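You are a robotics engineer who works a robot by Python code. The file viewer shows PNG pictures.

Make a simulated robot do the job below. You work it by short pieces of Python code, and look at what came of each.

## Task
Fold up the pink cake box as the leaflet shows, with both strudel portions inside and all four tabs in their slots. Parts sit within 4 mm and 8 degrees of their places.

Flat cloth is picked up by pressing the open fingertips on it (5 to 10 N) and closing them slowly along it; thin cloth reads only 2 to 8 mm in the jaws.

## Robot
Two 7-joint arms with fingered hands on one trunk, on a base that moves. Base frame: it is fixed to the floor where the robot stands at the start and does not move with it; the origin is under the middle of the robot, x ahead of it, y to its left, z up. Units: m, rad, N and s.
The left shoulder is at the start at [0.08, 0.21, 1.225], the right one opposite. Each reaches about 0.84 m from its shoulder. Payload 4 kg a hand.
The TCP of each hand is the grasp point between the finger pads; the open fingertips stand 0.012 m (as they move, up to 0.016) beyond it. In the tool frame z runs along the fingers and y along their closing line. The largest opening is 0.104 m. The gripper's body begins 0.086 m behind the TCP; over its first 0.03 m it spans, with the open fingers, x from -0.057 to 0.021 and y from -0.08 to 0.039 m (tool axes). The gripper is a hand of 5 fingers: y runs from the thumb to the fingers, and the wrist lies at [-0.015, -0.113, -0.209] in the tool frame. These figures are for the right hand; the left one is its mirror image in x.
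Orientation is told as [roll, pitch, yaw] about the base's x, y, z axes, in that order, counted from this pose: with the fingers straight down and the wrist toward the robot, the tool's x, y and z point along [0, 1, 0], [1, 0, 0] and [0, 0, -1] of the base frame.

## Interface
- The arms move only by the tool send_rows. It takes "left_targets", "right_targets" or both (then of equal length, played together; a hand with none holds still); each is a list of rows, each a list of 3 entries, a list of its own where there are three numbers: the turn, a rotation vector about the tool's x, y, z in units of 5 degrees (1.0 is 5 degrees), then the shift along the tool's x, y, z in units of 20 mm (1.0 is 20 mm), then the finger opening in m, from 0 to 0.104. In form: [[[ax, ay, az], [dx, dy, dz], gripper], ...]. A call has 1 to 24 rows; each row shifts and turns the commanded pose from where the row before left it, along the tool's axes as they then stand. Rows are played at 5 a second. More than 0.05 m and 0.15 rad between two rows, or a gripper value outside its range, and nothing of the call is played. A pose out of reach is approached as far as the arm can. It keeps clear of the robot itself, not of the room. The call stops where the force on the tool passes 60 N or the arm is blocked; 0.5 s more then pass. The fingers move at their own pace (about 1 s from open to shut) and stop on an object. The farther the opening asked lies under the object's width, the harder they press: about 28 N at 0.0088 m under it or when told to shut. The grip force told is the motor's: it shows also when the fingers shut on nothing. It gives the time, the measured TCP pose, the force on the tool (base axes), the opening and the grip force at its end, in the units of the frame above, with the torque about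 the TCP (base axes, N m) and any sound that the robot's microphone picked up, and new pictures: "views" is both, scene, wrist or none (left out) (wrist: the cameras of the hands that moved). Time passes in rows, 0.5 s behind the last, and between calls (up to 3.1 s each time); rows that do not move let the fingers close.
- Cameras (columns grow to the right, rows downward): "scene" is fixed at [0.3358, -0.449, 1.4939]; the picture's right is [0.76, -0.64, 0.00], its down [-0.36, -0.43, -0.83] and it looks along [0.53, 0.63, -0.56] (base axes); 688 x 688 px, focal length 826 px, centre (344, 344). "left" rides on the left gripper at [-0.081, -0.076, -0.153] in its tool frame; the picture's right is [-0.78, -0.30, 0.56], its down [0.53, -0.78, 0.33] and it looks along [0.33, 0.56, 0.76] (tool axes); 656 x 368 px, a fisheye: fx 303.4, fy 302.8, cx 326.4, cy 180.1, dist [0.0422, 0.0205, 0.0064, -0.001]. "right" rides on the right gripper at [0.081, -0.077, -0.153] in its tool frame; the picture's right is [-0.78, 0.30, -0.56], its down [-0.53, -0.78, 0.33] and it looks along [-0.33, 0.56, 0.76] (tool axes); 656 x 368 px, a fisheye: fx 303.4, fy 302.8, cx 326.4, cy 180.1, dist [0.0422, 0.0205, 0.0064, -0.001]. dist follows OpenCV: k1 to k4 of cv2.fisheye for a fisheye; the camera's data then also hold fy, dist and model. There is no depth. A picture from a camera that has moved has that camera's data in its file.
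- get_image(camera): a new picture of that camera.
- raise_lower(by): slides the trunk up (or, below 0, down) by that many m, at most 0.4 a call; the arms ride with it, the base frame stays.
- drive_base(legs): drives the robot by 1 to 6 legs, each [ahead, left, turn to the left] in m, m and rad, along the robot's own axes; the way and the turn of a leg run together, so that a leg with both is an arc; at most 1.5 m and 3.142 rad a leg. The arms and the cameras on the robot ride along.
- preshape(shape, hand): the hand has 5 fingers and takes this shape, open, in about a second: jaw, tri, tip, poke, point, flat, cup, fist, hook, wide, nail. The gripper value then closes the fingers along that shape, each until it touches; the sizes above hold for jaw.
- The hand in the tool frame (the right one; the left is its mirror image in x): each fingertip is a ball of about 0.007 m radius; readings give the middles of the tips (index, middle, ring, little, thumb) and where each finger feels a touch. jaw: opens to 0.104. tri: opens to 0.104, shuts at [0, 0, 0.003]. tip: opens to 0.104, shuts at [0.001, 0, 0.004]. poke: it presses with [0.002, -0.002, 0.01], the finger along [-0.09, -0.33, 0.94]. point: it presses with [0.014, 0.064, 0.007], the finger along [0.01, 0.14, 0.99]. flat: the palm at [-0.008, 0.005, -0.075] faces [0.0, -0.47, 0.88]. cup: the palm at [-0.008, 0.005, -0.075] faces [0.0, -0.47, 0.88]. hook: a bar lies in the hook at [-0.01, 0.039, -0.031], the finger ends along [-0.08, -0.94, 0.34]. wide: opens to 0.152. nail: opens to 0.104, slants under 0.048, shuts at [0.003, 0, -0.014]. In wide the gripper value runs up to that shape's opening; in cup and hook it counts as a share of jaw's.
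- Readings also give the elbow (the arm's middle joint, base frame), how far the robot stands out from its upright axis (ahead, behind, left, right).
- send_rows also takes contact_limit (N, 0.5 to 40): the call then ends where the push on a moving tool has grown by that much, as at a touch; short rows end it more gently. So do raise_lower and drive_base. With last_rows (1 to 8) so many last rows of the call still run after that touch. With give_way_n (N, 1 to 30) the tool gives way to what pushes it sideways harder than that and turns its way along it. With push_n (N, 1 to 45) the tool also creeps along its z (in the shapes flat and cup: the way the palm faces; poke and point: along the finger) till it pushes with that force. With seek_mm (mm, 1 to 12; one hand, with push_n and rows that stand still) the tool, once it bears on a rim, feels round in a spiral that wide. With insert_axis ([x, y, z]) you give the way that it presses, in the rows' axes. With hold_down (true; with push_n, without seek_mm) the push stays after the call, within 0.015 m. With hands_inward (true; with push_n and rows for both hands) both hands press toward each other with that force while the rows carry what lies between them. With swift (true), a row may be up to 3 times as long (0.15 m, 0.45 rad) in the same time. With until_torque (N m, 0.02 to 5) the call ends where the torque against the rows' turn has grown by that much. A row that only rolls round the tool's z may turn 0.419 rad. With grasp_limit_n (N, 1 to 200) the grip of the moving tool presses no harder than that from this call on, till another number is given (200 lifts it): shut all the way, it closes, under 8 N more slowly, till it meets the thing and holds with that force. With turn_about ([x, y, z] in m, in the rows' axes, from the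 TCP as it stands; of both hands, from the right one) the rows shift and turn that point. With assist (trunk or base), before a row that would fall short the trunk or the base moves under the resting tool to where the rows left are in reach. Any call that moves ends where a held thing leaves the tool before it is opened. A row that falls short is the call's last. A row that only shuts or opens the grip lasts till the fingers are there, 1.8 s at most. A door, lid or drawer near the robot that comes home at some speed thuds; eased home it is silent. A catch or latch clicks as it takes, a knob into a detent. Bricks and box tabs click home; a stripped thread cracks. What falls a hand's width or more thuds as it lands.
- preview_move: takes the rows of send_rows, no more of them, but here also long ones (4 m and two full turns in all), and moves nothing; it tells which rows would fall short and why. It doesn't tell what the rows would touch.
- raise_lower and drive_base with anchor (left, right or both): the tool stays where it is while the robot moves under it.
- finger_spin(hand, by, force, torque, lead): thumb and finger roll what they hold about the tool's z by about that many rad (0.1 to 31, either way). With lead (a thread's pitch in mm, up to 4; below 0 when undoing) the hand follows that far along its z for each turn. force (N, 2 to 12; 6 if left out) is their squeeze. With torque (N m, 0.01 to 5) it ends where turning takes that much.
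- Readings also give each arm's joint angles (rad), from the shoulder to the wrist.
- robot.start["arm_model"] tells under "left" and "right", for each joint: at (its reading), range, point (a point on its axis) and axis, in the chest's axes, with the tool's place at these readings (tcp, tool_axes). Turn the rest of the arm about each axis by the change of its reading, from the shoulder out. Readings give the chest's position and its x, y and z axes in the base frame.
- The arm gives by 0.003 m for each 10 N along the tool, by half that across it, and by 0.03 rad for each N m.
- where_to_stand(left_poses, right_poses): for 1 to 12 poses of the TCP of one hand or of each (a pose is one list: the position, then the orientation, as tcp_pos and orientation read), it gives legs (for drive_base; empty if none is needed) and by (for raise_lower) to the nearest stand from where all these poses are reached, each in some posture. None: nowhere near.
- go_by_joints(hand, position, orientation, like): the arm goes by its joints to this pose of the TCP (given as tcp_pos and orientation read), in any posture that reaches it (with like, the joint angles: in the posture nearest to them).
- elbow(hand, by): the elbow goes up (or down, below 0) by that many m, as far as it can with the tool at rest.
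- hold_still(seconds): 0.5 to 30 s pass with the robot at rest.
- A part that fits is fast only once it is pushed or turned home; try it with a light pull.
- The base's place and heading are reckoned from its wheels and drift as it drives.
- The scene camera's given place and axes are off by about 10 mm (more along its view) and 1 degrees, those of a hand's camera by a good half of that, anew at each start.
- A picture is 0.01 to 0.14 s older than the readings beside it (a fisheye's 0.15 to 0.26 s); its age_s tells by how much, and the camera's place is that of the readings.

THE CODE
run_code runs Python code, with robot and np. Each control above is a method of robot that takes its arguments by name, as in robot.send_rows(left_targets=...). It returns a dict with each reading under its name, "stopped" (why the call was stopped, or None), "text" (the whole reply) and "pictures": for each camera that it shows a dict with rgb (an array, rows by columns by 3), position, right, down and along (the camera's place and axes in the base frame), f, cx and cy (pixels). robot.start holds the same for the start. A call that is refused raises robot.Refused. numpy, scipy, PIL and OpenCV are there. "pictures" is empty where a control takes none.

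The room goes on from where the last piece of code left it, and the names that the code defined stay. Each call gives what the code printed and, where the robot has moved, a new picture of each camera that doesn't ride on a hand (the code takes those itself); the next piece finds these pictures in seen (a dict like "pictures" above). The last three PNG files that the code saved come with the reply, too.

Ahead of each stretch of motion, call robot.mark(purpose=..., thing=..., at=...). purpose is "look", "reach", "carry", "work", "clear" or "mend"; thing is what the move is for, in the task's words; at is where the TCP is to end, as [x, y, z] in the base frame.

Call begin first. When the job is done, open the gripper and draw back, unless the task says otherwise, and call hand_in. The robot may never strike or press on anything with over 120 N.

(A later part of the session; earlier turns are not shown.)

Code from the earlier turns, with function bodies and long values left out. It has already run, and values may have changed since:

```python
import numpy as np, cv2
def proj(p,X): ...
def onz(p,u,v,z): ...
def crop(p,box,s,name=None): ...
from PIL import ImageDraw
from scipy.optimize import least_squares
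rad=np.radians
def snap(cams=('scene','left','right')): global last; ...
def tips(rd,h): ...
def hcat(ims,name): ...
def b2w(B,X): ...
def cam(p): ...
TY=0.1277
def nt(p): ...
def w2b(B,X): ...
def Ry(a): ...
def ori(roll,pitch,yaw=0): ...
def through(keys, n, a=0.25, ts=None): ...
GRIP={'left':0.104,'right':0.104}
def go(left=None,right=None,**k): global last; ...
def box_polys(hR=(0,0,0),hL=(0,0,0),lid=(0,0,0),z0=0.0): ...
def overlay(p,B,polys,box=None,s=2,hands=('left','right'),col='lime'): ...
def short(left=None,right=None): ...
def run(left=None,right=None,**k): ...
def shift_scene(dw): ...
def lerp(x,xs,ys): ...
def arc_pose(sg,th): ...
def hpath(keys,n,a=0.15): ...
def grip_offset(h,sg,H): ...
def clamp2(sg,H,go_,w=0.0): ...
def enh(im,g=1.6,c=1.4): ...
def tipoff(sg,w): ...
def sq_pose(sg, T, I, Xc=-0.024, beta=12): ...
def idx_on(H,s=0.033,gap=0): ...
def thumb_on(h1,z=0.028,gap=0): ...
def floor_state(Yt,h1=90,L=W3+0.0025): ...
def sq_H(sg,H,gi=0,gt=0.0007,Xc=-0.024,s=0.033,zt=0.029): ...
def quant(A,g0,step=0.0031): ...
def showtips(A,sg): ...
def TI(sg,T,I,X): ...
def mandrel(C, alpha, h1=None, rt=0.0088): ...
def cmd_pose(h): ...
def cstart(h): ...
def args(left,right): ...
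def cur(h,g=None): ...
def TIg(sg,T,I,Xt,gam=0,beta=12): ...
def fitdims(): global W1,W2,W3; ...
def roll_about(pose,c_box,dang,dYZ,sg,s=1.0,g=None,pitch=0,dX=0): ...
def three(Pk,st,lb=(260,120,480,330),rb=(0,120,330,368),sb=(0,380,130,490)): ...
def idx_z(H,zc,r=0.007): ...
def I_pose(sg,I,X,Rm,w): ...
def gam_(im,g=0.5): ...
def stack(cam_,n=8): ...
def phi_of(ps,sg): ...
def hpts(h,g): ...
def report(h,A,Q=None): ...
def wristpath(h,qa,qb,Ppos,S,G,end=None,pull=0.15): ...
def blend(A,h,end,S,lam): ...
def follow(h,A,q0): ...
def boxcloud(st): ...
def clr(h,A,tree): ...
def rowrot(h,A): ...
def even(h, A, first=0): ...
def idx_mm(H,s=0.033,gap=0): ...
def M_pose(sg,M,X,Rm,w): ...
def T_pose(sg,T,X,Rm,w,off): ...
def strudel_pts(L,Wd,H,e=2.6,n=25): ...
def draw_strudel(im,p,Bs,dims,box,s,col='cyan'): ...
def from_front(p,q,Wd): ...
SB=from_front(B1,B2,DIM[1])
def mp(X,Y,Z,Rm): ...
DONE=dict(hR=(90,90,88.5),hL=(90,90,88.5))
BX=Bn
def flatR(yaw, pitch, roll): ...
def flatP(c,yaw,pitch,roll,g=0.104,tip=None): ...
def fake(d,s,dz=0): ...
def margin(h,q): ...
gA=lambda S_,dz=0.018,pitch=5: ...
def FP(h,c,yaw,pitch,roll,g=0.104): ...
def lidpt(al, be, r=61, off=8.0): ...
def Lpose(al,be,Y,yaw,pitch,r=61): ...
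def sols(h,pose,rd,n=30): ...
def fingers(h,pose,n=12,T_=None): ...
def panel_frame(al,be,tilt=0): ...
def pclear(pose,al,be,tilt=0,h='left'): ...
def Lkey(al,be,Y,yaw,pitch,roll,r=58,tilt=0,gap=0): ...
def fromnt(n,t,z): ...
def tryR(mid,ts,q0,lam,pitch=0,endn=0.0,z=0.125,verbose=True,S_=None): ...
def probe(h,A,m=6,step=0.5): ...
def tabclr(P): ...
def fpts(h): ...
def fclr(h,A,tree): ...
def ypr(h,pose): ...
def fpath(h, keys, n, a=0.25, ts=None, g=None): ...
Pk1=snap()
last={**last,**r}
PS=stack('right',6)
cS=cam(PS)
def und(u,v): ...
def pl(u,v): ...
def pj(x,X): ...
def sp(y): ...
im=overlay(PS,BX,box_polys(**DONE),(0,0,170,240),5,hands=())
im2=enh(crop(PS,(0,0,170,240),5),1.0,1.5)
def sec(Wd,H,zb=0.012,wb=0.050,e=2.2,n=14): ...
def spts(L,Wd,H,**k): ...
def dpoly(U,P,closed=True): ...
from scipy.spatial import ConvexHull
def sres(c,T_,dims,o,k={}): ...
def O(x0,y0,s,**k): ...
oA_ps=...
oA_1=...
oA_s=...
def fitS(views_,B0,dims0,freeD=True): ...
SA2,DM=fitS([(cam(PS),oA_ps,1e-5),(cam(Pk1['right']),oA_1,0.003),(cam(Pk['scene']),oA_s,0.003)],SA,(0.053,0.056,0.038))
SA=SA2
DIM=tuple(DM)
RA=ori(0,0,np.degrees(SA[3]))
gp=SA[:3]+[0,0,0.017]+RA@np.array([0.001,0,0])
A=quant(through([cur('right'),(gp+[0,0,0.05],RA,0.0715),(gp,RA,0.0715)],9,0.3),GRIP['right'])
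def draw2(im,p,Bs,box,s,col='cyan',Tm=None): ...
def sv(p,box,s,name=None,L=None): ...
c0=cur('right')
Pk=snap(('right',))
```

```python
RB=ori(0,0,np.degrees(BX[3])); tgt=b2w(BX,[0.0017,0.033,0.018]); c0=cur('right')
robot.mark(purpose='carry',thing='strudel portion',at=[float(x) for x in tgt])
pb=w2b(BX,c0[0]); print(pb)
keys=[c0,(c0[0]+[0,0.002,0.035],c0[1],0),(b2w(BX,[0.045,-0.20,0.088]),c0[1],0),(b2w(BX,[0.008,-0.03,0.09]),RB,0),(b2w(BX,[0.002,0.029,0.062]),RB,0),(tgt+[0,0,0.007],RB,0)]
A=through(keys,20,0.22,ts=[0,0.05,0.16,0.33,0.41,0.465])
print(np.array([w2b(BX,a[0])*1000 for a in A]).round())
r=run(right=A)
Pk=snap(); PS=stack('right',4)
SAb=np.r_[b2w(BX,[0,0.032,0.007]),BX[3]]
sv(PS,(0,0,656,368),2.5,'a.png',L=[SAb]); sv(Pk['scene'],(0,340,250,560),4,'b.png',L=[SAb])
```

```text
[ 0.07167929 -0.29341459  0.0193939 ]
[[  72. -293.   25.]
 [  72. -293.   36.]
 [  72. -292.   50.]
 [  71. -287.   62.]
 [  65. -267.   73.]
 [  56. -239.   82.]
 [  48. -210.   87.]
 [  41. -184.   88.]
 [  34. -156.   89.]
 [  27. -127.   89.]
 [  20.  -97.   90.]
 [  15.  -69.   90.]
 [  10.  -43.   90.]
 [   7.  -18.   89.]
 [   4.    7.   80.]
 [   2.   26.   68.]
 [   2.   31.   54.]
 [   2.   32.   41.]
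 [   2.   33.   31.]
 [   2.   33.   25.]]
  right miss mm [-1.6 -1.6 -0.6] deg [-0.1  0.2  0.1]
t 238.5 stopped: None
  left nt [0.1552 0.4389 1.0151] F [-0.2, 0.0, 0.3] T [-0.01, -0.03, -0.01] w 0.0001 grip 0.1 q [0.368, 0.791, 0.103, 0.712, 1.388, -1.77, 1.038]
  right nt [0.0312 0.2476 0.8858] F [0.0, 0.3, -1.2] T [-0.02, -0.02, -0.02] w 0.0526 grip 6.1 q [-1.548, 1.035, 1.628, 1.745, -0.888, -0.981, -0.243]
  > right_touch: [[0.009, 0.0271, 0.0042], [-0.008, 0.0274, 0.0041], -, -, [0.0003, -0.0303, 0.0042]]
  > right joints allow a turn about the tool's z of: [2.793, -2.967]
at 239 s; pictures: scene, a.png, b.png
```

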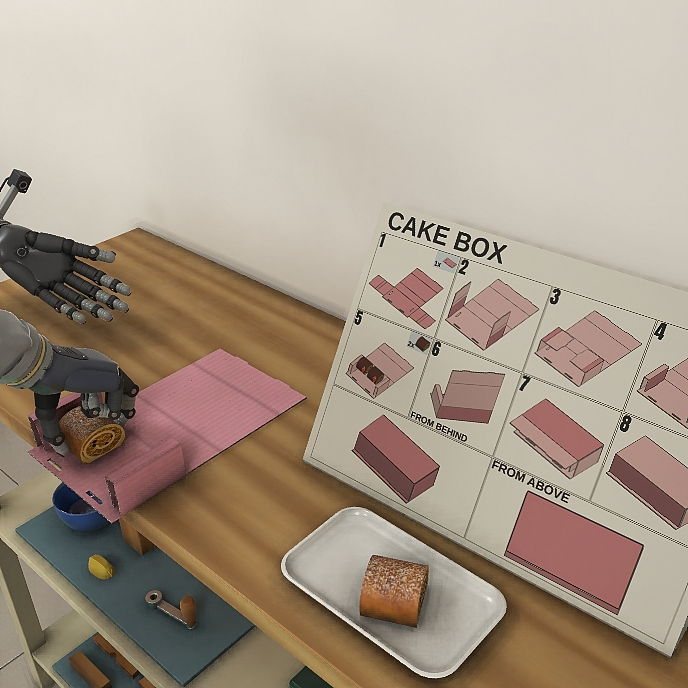

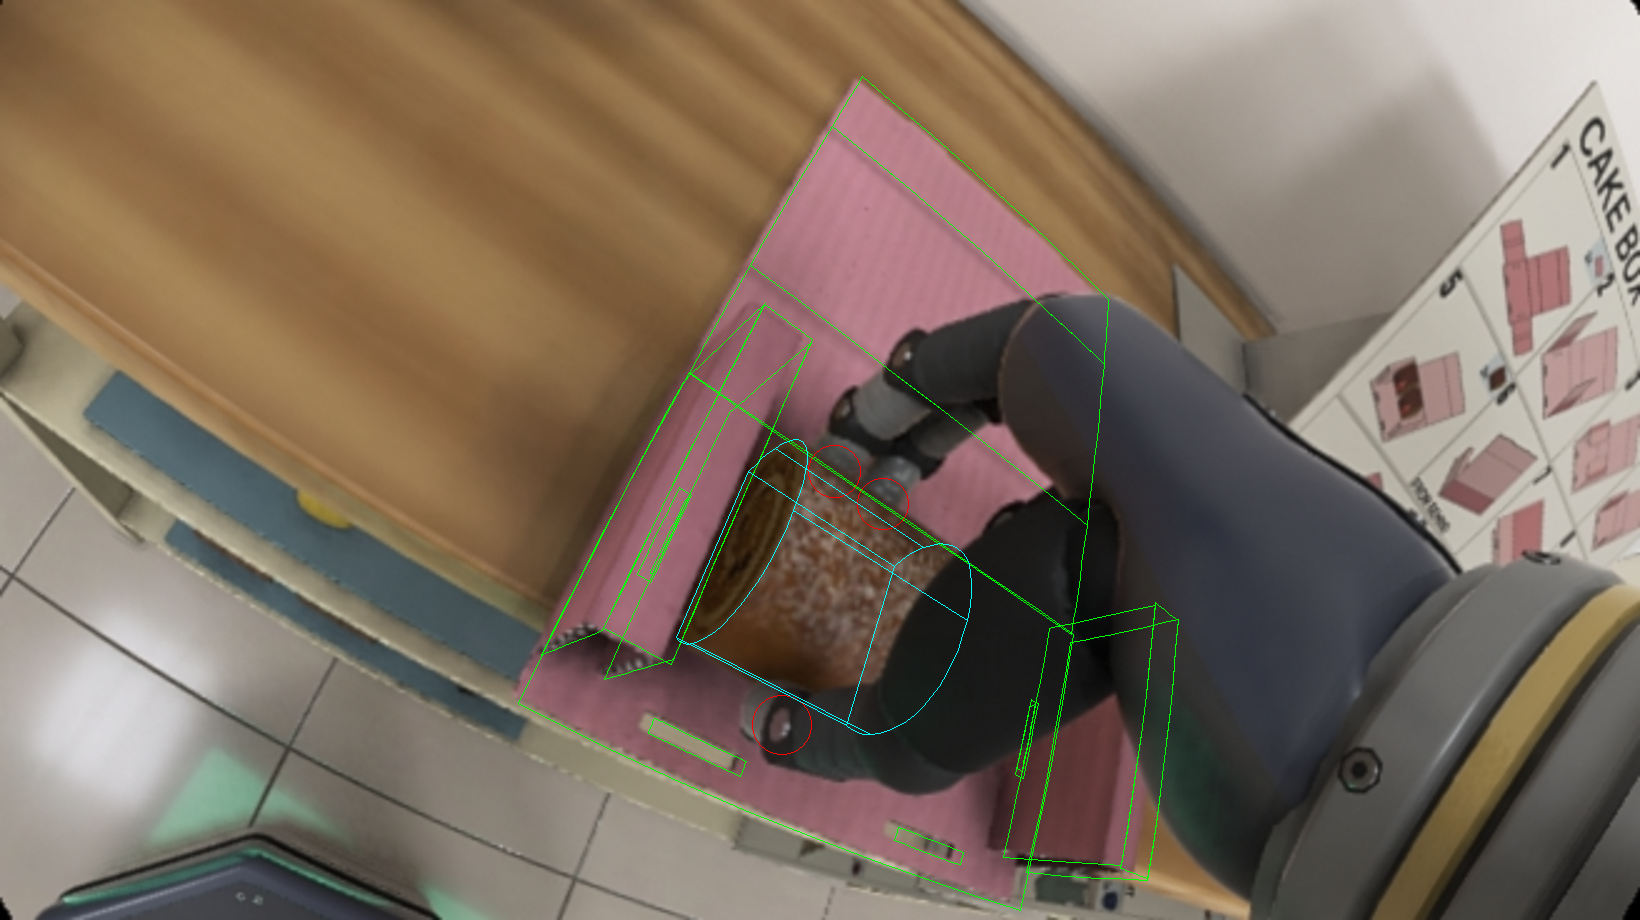

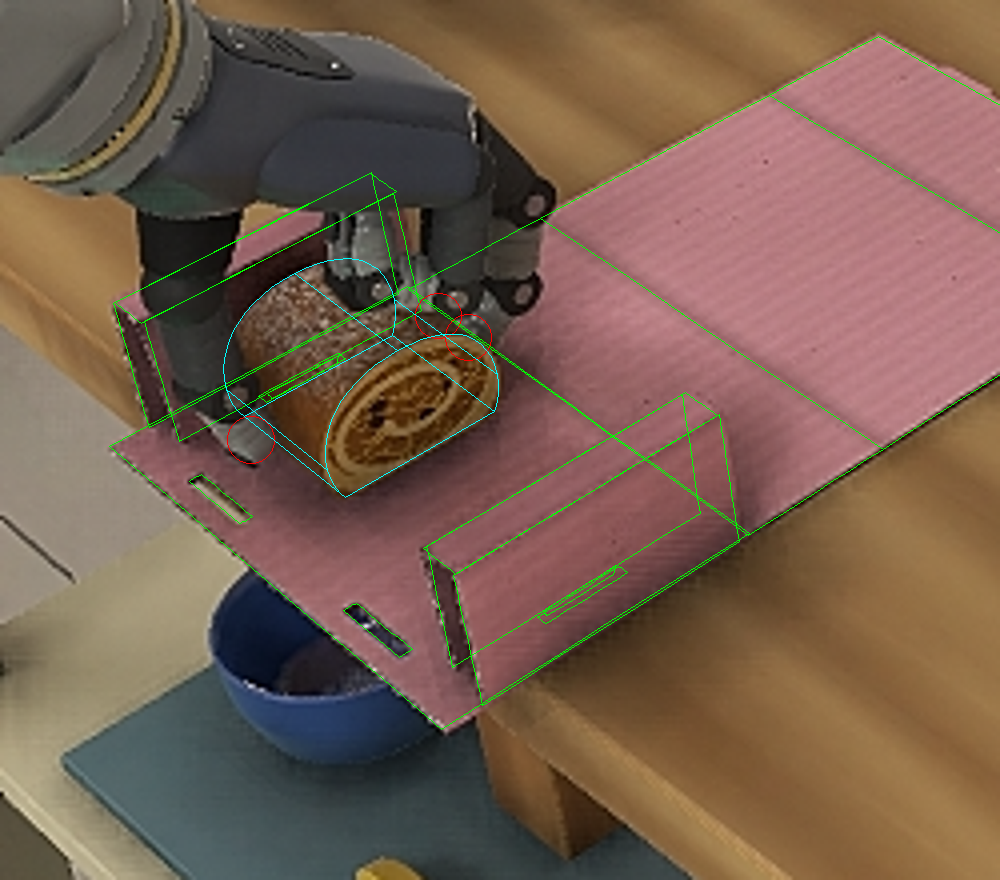

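```python
tgt=b2w(BX,[0.0017,0.0335,0.0172])
r=go(right=through([cur('right'),(tgt,RB,0)],3,0.3),contact_limit=3)
print(w2b(BX,last['right_tcp_pos'])*1000)
Pk=snap(('scene','right'))
SAb=np.r_[b2w(BX,[0,0.032,0.0]),BX[3]]
sv(Pk['right'],(180,100,480,368),4,'a.png',L=[SAb]); sv(Pk['scene'],(0,370,200,540),5,'b.png',L=[SAb])
```

```text
right miss mm [0.5 0.1 0.3] deg [ 0.1 -0.2  0.3]
t 239.5 stopped: None
  left nt [0.155  0.4389 1.0152] F [0.2, -0.6, 1.0] T [-0.01, -0.02, -0.01] w 0.0001 grip 0.1 q [0.368, 0.791, 0.103, 0.712, 1.388, -1.77, 1.038]
  right nt [0.0335 0.2495 0.8789] F [-0.1, -0.1, -0.1] T [-0.01, 0.0, 0.02] w 0.0526 grip 6.2 q [-1.552, 1.018, 1.641, 1.733, -0.869, -0.96, -0.236]
  > right_touch: [[0.009, 0.0266, 0.0048], [-0.0083, 0.0267, 0.0042], -, -, [-0.0005, -0.0309, 0.0039]]
  > right joints allow a turn about the tool's z of: [2.793, -2.967]
[ 2.23688529 33.54489999 17.47970747]
at 240 s; pictures: scene, a.png, b.png
```

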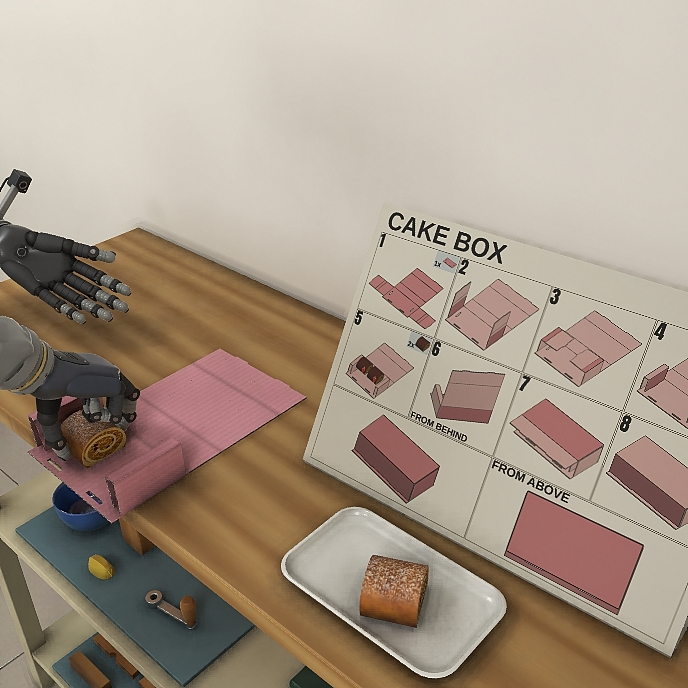

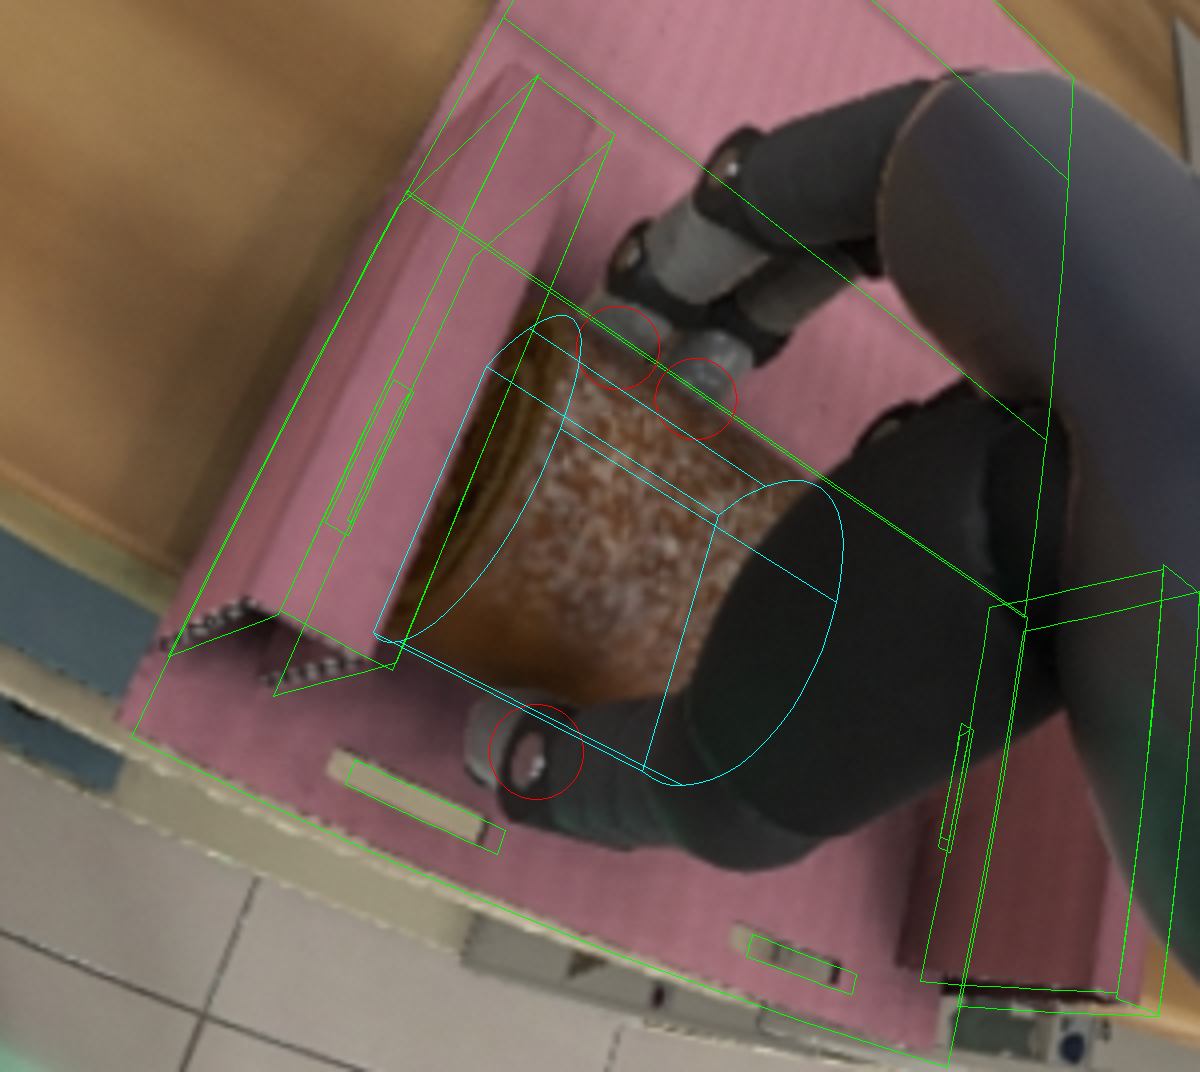

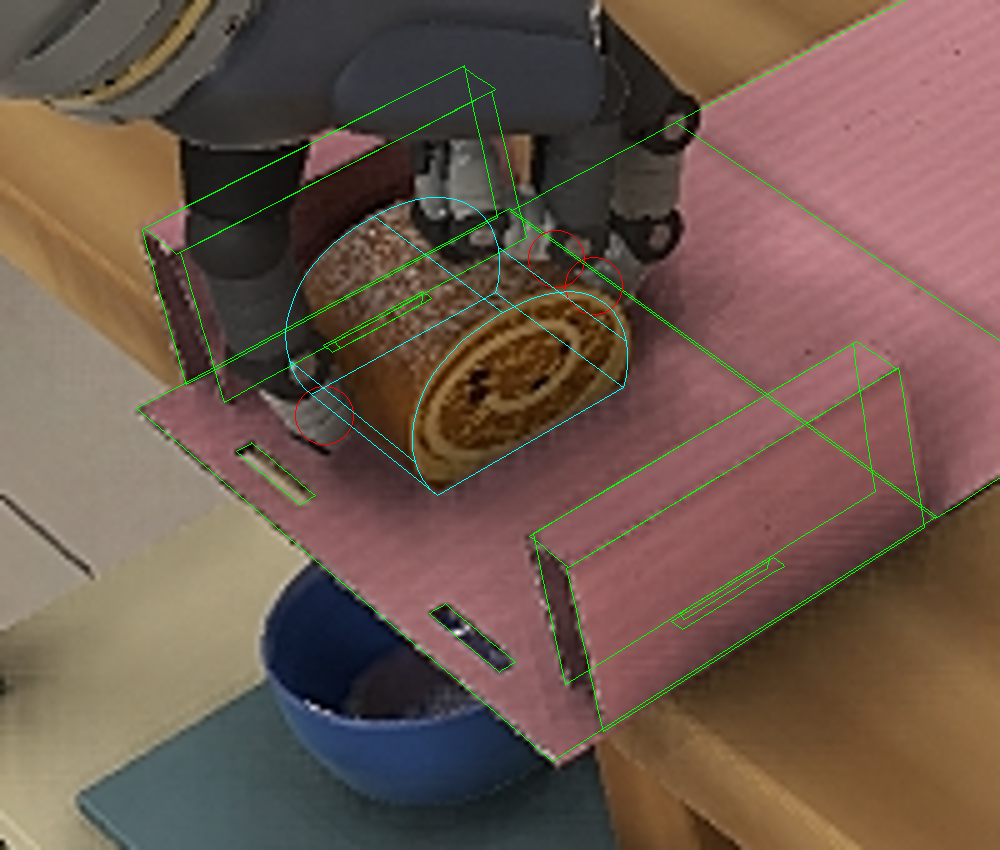

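```python
oB_1=O(220,50,5,sil=[(425,537),(500,548),(570,556),(470,302),(540,318),(605,334),(378,360),(385,450),(395,510),(645,380),(652,440)],arcL=[(462,340),(467,400),(455,470),(430,515)])
oB_s=O(120,490,5,sil=[(1230,636),(1350,662),(1470,688),(1199,590),(1213,470),(1240,365),(1290,332),(1400,352),(1520,374),(1545,420),(1520,560),(1498,655)],arcR=[(1487,620),(1503,500),(1528,405)])
oB_ps=O(195,195,6,sil=[(700,826),(800,797),(950,757),(660,476),(760,460),(870,443)])
PSA=Pk_prev if False else None
SB2,_=fitS([(cam(Pk1['right']),oB_1,0.0007),(cam(Pk['scene']),oB_s,0.002),(cS,oB_ps,0.0005)],SB,DIM,freeD=False)
print(nt(SB[:3]),np.degrees(SB[3]-TY))
```

```text
nt [ 0.0913 -0.1537  0.8629] yaw 26.6 dims [52.7 56.2 37.8] shifts [[-0.3, -0.1], [0.3, -0.8], [0.1, 0.1]] rms 0.65
[ 0.09320027 -0.15353296  0.8629    ] 26.400566514830206
at 240 s; pictures: none, as the robot has not moved
```

```python
SB=SB2
for uv in [(300,595),(350,632),(400,668)]: print('rim',nt(onz(cam(Pk['scene']),*uv,0.872)).round(4))
RS=ori(0,0,np.degrees(SB[3])); gp=SB[:3]+[0,0,0.0175]+RS@np.array([0.001,0.002,0])
robot.mark(purpose='clear',thing='strudel portion',at=[float(x) for x in b2w(BX,[0.002,0.03,0.07])])
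c0=cur('right'); r=go(right=[(c0[0],c0[1],0.0685)])
robot.mark(purpose='reach',thing='second strudel portion',at=[float(x) for x in gp])
c0=cur('right'); g=0.0685
pbx=w2b(BX,gp)
keys=[c0,(c0[0]+[0,0,0.038],c0[1],g),(b2w(BX,[0.006,-0.03,0.083]),c0[1],g),(b2w(BX,[pbx[0]-0.008,pbx[1]+0.06,0.083]),ori(0,0,np.degrees(SB[3])-3),g),(gp+[0,0,0.04],RS,g),(gp,RS,g)]
A=through(keys,21,0.2,ts=[0,0.055,0.135,0.41,0.485,0.55])
print(np.array([w2b(BX,a[0])*1000 for a in A]).round())
r=run(right=A)
print((w2b(SB,tips(last,'right'))*1000).round(1))
Pk=snap(('scene','right'))
sv(Pk['right'],(180,80,480,368),4,'a.png',L=[SB]); sv(Pk['scene'],(0,370,200,540),5,'b.png',L=[SAb])
```

```text
rim [ 0.0322 -0.0896  0.872 ]
rim [ 0.0324 -0.1516  0.872 ]
rim [ 0.0332 -0.2076  0.872 ]
  right miss mm [ 1.1  0.2 -0. ] deg [0. 0. 0.]
t 241.0 stopped: None
  left nt [0.1547 0.438  1.0137] F [1.0, -0.2, -0.5] T [-0.01, 0.01, 0.01] w 0.0001 grip 0.1 q [0.368, 0.791, 0.103, 0.712, 1.388, -1.77, 1.038]
  right nt [0.0337 0.2496 0.8788] F [-0.9, -0.2, 0.1] T [-0.04, -0.03, 0.0] w 0.0683 grip 0.0 q [-1.55, 1.019, 1.641, 1.733, -0.869, -0.96, -0.236]
  > left_mean force: [0.2, -0.03, 0.19]
  > right_mean force: [-0.13, -0.07, 0.16]
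  > right joints allow a turn about the tool's z of: [2.793, -2.967]
[[   1.   34.   24.]
 [   1.   34.   36.]
 [   1.   34.   50.]
 [   2.   26.   65.]
 [   4.   -2.   78.]
 [   6.  -32.   83.]
 [  10.  -60.   83.]
 [  15.  -90.   83.]
 [  21. -122.   83.]
 [  28. -155.   83.]
 [  35. -188.   83.]
 [  42. -220.   83.]
 [  48. -252.   83.]
 [  54. -282.   83.]
 [  58. -309.   83.]
 [  63. -341.   77.]
 [  66. -365.   64.]
 [  66. -367.   50.]
 [  66. -367.   36.]
 [  66. -367.   25.]
 [  66. -367.   19.]]
  right miss mm [-0.3 -0.6  0.5] deg [0.1 0.2 0.1]
t 245.6 stopped: None
  left nt [0.1546 0.4377 1.0143] F [0.2, 0.6, -0.2] T [-0.03, 0.01, -0.01] w 0.0001 grip 0.0 q [0.37, 0.789, 0.103, 0.712, 1.388, -1.77, 1.037]
  right nt [ 0.0922 -0.1525  0.8809] F [-1.0, 0.2, -0.1] T [0.01, 0.01, 0.02] w 0.0683 grip 0.0 q [0.016, 1.058, 1.356, 1.232, -0.374, -1.635, -1.634]
  > right joints allow a turn about the tool's z of: [3.316, -1.222]
[[ 41.6   9.3  14.8]
 [ 42.4  -7.3  13.6]
 [ -5.4 -24.3  73.6]
 [ -7.7 -36.3  79.9]
 [-41.    0.7  15.7]]
at 246 s; pictures: scene, a.png, b.png
```

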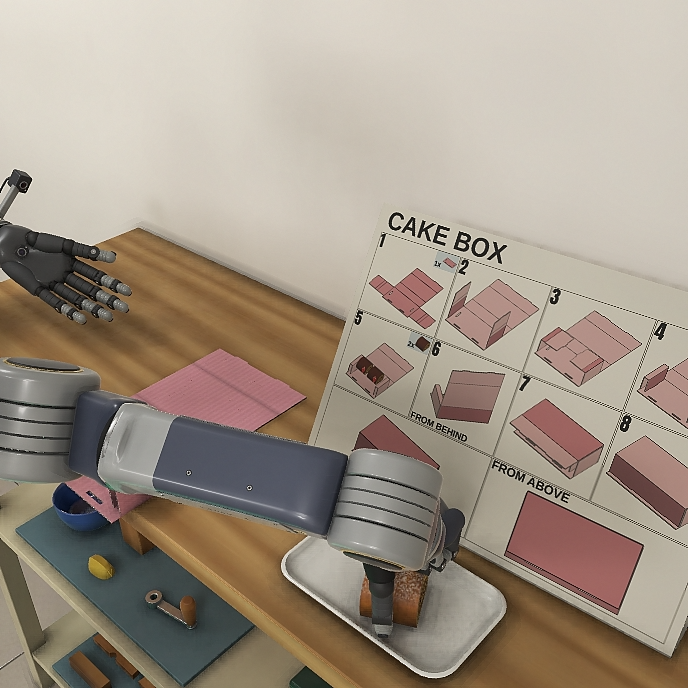

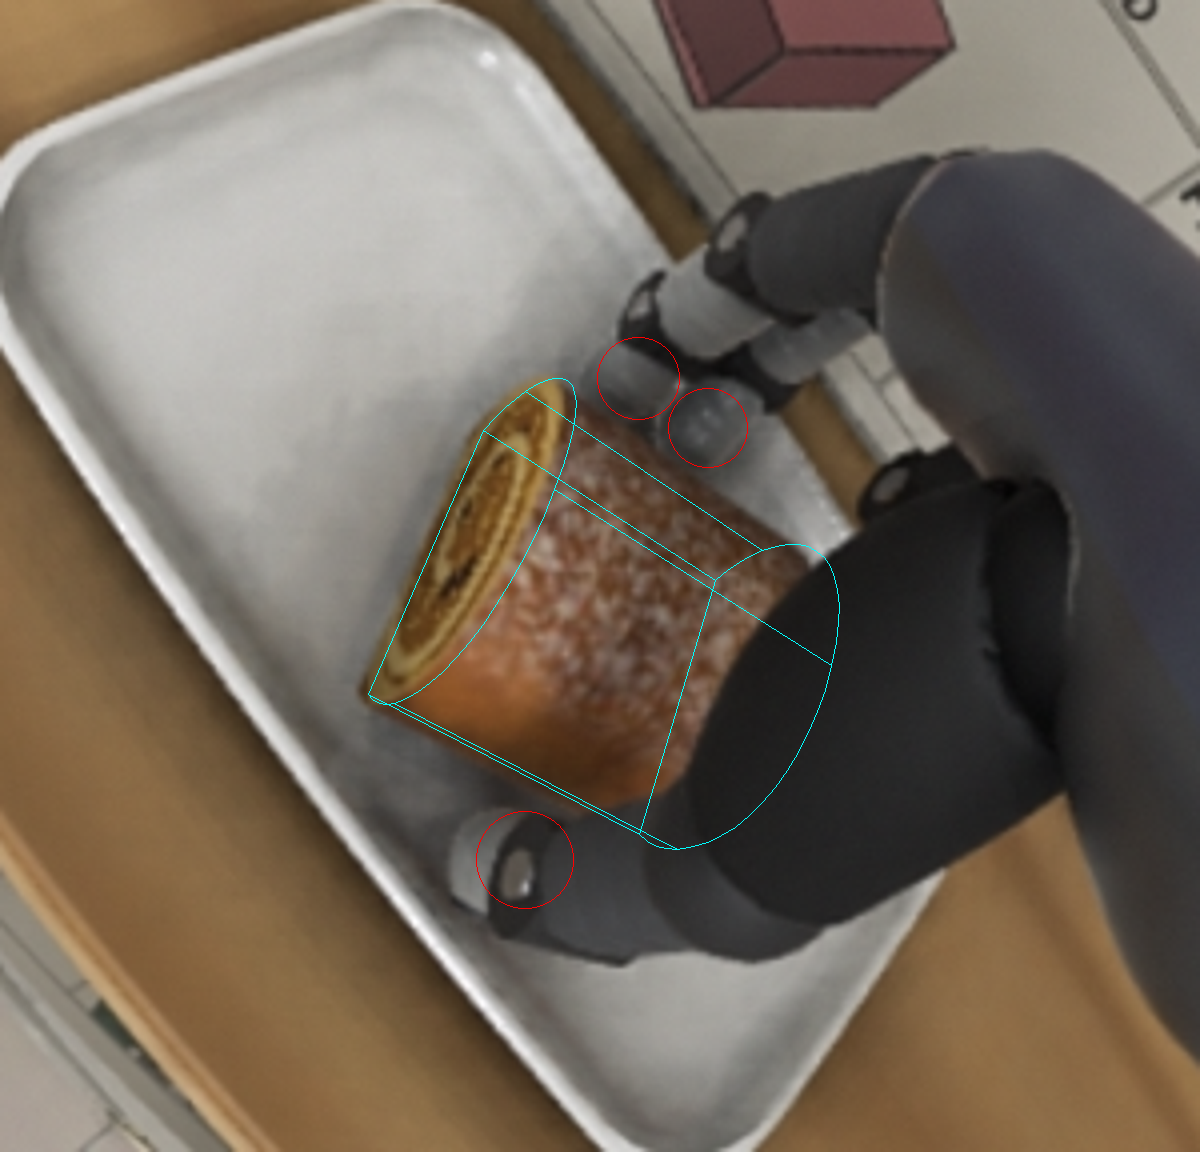

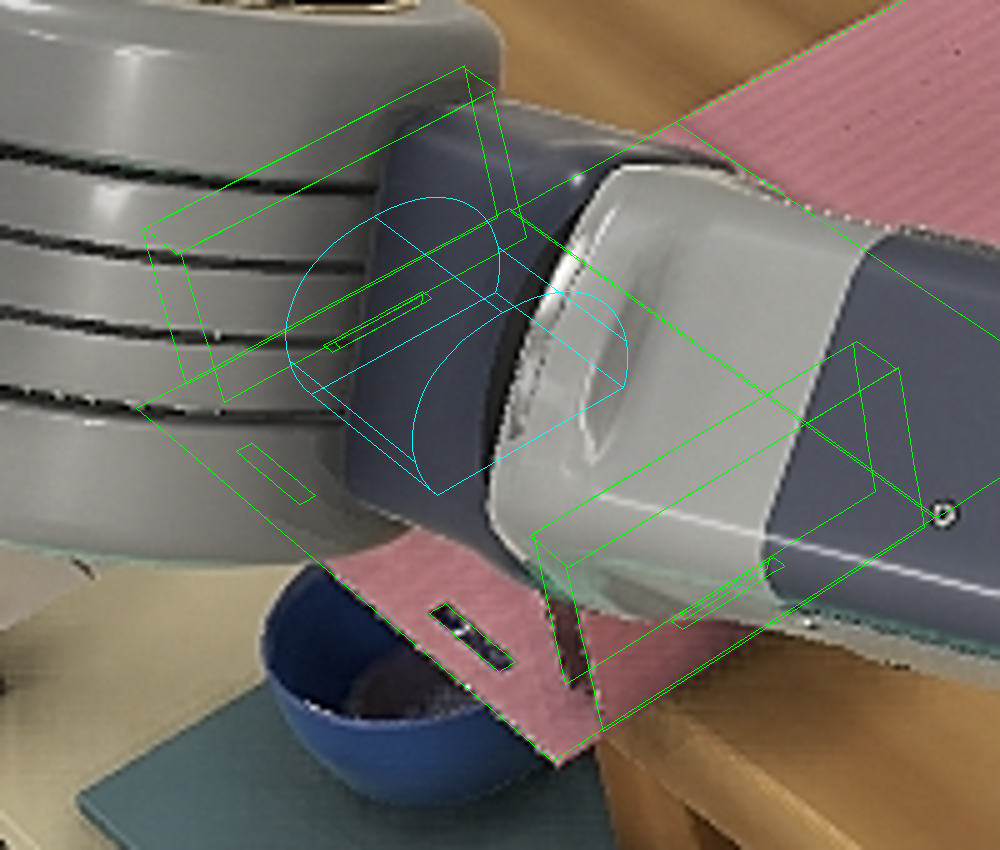

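```python
c0=cur('right'); r=go(right=[(c0[0],c0[1],0.0)],grasp_limit_n=6)
assert 0.048<last['right_width']<0.058 and last['right_gripper_force']>4
tgt=b2w(BX,[0.0017,-0.031,0.018]); c0=cur('right'); pbx=w2b(BX,c0[0])
robot.mark(purpose='carry',thing='second strudel portion',at=[float(x) for x in tgt])
keys=[c0,(c0[0]+[0,0.002,0.032],c0[1],0),(b2w(BX,[0.047,-0.28,0.085]),ori(0,0,np.degrees(SB[3])-7),0),(b2w(BX,[0.006,-0.07,0.09]),RB,0),(b2w(BX,[0.002,-0.0315,0.068]),RB,0),(tgt+[0,0,0.007],RB,0)]
A=through(keys,21,0.22,ts=[0,0.05,0.16,0.38,0.44,0.51])
print(np.array([w2b(BX,a[0])*1000 for a in A]).round()[-9:])
r=run(right=A)
Pk=snap(); PS=stack('right',4)
SBb=np.r_[b2w(BX,[0,-0.032,0.007]),BX[3]]
sv(PS,(60,40,480,368),3,'a.png',L=[SAb,SBb]); sv(Pk['scene'],(0,370,200,540),5,'b.png',L=[SAb,SBb])
```

```text
right miss mm [0.9 0.1 1.6] deg [-0.1 -0.1  0. ]
t 247.1 stopped: None
  left nt [0.1546 0.4377 1.0144] F [0.2, -1.0, -0.6] T [0.0, -0.02, -0.01] w 0.0001 grip 0.2 q [0.37, 0.789, 0.103, 0.712, 1.388, -1.77, 1.037]
  right nt [ 0.0922 -0.1525  0.8813] F [-0.2, 0.4, -0.3] T [0.0, -0.02, 0.0] w 0.0527 grip 6.0 q [0.016, 1.058, 1.356, 1.234, -0.374, -1.635, -1.634]
  > left_mean force: [0.08, -0.21, 0.14]
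  > right_mean force: [0.15, -0.09, 0.0]
  > right_touch: [[0.009, 0.0283, 0.0044], [-0.0087, 0.0274, 0.0049], -, -, [-0.0007, -0.0291, 0.0034]]
  > right joints allow a turn about the tool's z of: [3.316, -1.222]
[[  13. -115.   90.]
 [   9.  -89.   90.]
 [   6.  -66.   90.]
 [   3.  -42.   81.]
 [   2.  -31.   67.]
 [   2.  -31.   53.]
 [   2.  -31.   40.]
 [   2.  -31.   30.]
 [   2.  -31.   25.]]
  right miss mm [ 2.5  0.9 -0.1] deg [-0.2  0.1 -0.3]
t 251.7 stopped: None
  left nt [0.1551 0.4369 1.0125] F [1.0, -0.4, -0.3] T [0.0, 0.0, 0.01] w 0.0001 grip 0.0 q [0.37, 0.791, 0.103, 0.71, 1.388, -1.77, 1.037]
  right nt [0.0348 0.1855 0.8863] F [-0.5, -0.3, -0.4] T [-0.01, 0.0, 0.03] w 0.0526 grip 6.4 q [-1.452, 0.984, 1.663, 1.845, -0.721, -1.051, -0.447]
  > right_touch: [[0.0095, 0.0285, 0.0052], [-0.0092, 0.0279, 0.0054], -, -, [-0.0002, -0.0286, 0.0022]]
  > right joints allow a turn about the tool's z of: [2.967, -1.571]
at 252 s; pictures: scene, a.png, b.png
```

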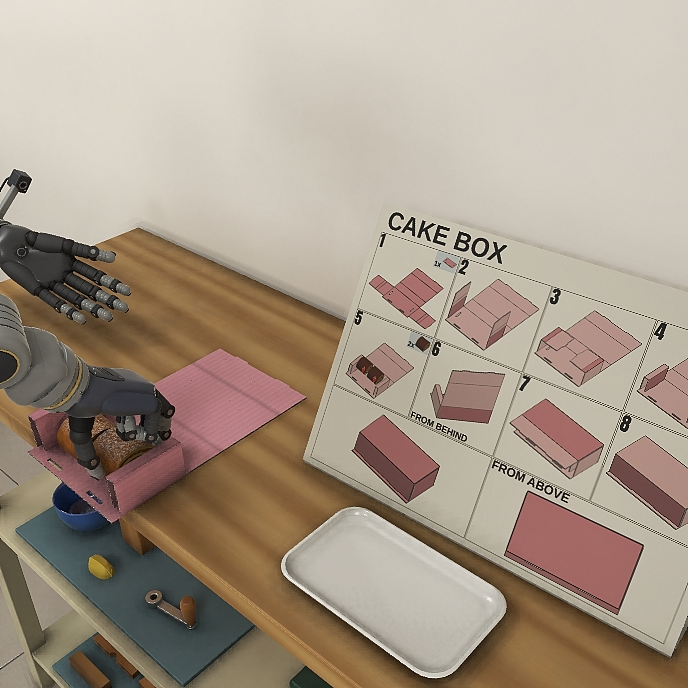

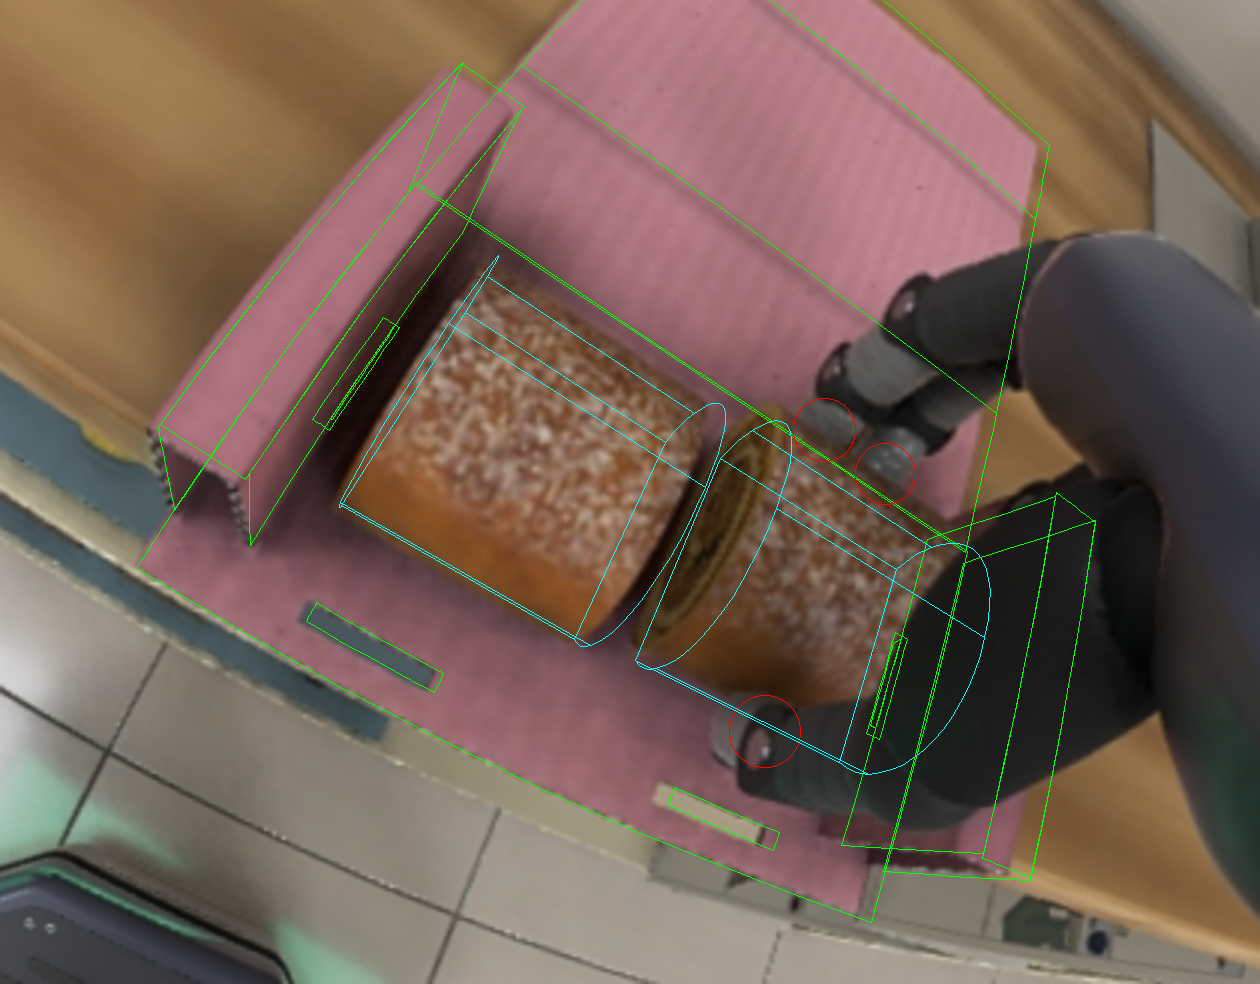

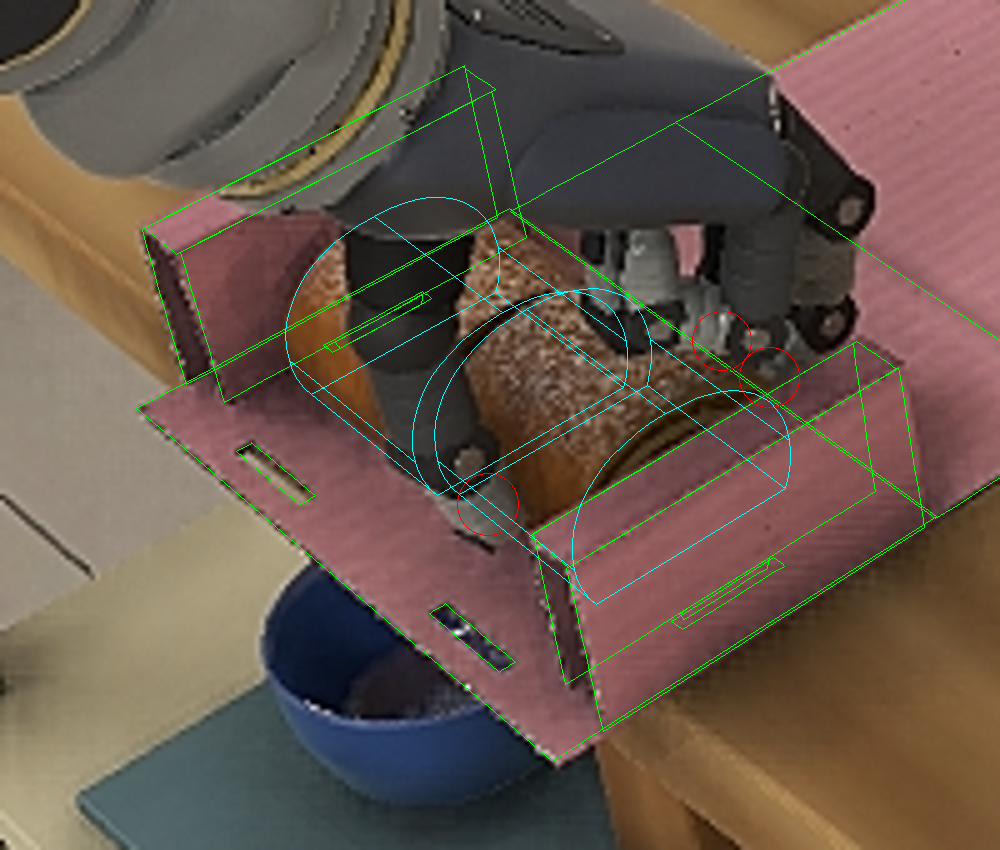

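```python
tgt=b2w(BX,[0.0002,-0.0308,0.0178]); c0=cur('right')
r=go(right=through([c0,(b2w(BX,[0.0002,-0.0308,0.0215]),RB,0),(tgt,RB,0)],4,0.3),contact_limit=3)
print(w2b(BX,last['right_tcp_pos'])*1000)
Pk=snap(('scene','right'))
SBb=np.r_[b2w(BX,[0,-0.032,0.0]),BX[3]]
sv(Pk['right'],(60,40,480,368),3,'a.png',L=[SAb,SBb]); sv(Pk['scene'],(0,370,200,540),5,'b.png',L=[SAb,SBb])
```

```text
right miss mm [0.7 0.1 0.1] deg [ 0.1 -0.2  0.1]
t 252.8 stopped: None
  left nt [0.1551 0.437  1.0124] F [0.4, -0.5, -0.6] T [0.0, 0.01, 0.02] w 0.0001 grip 0.0 q [0.37, 0.791, 0.103, 0.71, 1.388, -1.77, 1.037]
  right nt [0.0314 0.1853 0.8793] F [-1.0, 0.6, 0.0] T [0.02, 0.01, 0.04] w 0.0526 grip 5.9 q [-1.471, 0.963, 1.686, 1.85, -0.689, -1.04, -0.452]
  > right_touch: [[0.0091, 0.0278, 0.0055], [-0.0087, 0.0283, 0.0054], -, -, [0.0001, -0.0292, 0.0033]]
  > right joints allow a turn about the tool's z of: [2.967, -1.571]
[  0.89316617 -30.7311019   17.87970747]
at 253 s; pictures: scene, a.png, b.png
```

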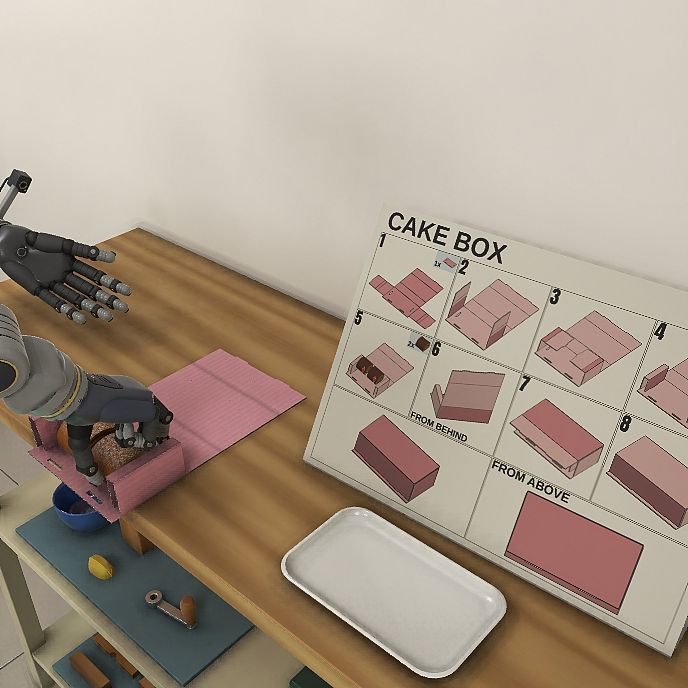

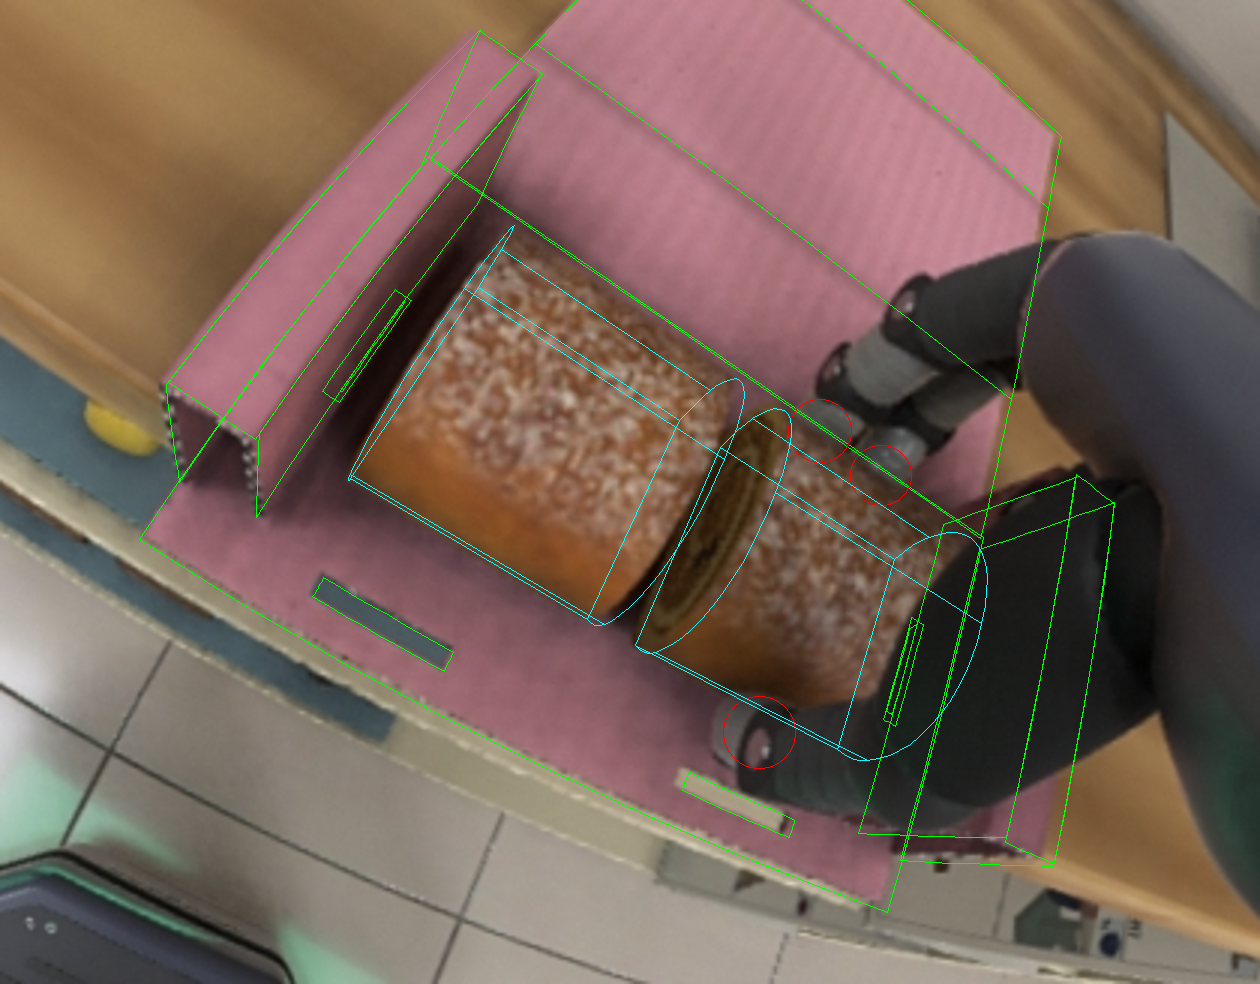

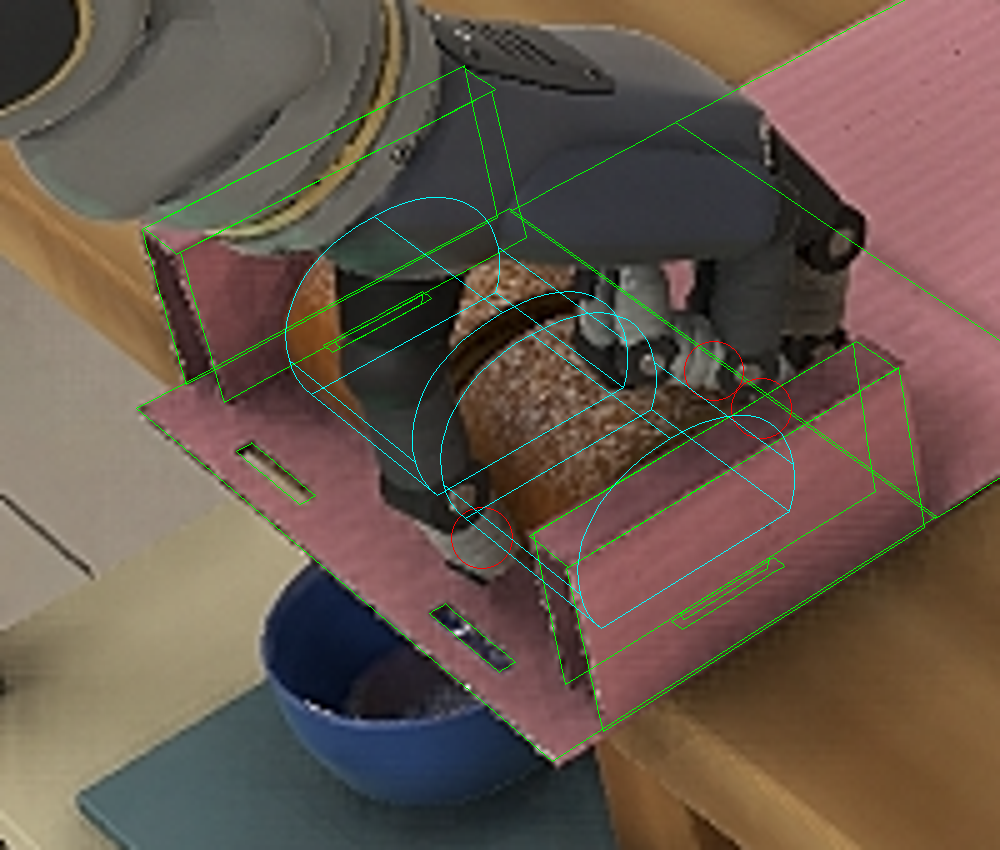

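```python
def cloudF(h,pose):
    P,rr=fpts(h); return w2b(BX,P@pose[1].T+pose[0])*1000,rr*1000
def lid_dist(P,al,be,ga=0):
    out=[]; a=0; p=np.array([46,-0.75])
    for l,hh in zip((49,92,50),(al,be,ga)):
        a+=rad(hh); u=np.array([np.cos(a),np.sin(a)]); d=P[:,[0,2]]-p; s=np.clip(d@u,0,l); e=np.linalg.norm(d-s[:,None]*u,axis=1); out.append(np.hypot(e,np.clip(np.abs(P[:,1])-84,0,None))-0.75); p=p+l*u
    return np.min(out,0)
def phimin(pose):
    P,rr=cloudF('right',pose)
    for be in range(0,90):
        d=lid_dist(P,90,be)-rr
        if d.min()<0: return 90-be,int(d.argmin())
def seq(h,poses):
    t,m=short(**{h:poses}); return t[0][:170]
c0=cur('right'); up=(c0[0]+[0,0,0.055],c0[1],0.068)
for yaw,pitch,roll in [(20,20,-5),(35,20,-5),(45,20,-5),(45,15,-5),(62,20,0),(62,15,4)]:
    Hh=FP('right',(10,77,54),yaw,pitch,roll); Tt=FP('right',(-42,77,54),yaw,pitch,roll)
    P,rr=cloudF('right',Hh)
    print(yaw,pitch,roll,'phimin',phimin(Hh),'tips',P[[0,8,12,16]].round().tolist(),seq('right',[up,FP('right',(-33,77,85),yaw,pitch,roll),Tt,Hh]))
```

```text
20 20 -5 phimin (32, 23) tips [[-6.0, 94.0, 59.0], [6.0, 49.0, 55.0], [-9.0, 22.0, 65.0], [-62.0, 111.0, 73.0]] every row is in reach
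35 20 -5 phimin (36, 23) tips [[-10.0, 89.0, 59.0], [13.0, 49.0, 55.0], [5.0, 19.0, 65.0], [-68.0, 92.0, 73.0]] every row is in reach
45 20 -5 phimin (42, 12) tips [[-12.0, 86.0, 59.0], [18.0, 50.0, 55.0], [16.0, 19.0, 65.0], [-70.0, 78.0, 73.0]] every row is in reach
45 15 -5 phimin (37, 12) tips [[-12.0, 85.0, 59.0], [18.0, 50.0, 54.0], [15.0, 18.0, 62.0], [-71.0, 77.0, 68.0]] every row is in reach
62 20 0 phimin (65, 12) tips [[-13.0, 79.0, 61.0], [25.0, 53.0, 53.0], [31.0, 22.0, 62.0], [-65.0, 56.0, 77.0]] every row is in reach
62 15 4 phimin (50, 12) tips [[-13.0, 79.0, 62.0], [24.0, 53.0, 50.0], [30.0, 21.0, 55.0], [-65.0, 55.0, 76.0]] every row is in reach
at 253 s; pictures: scene
```

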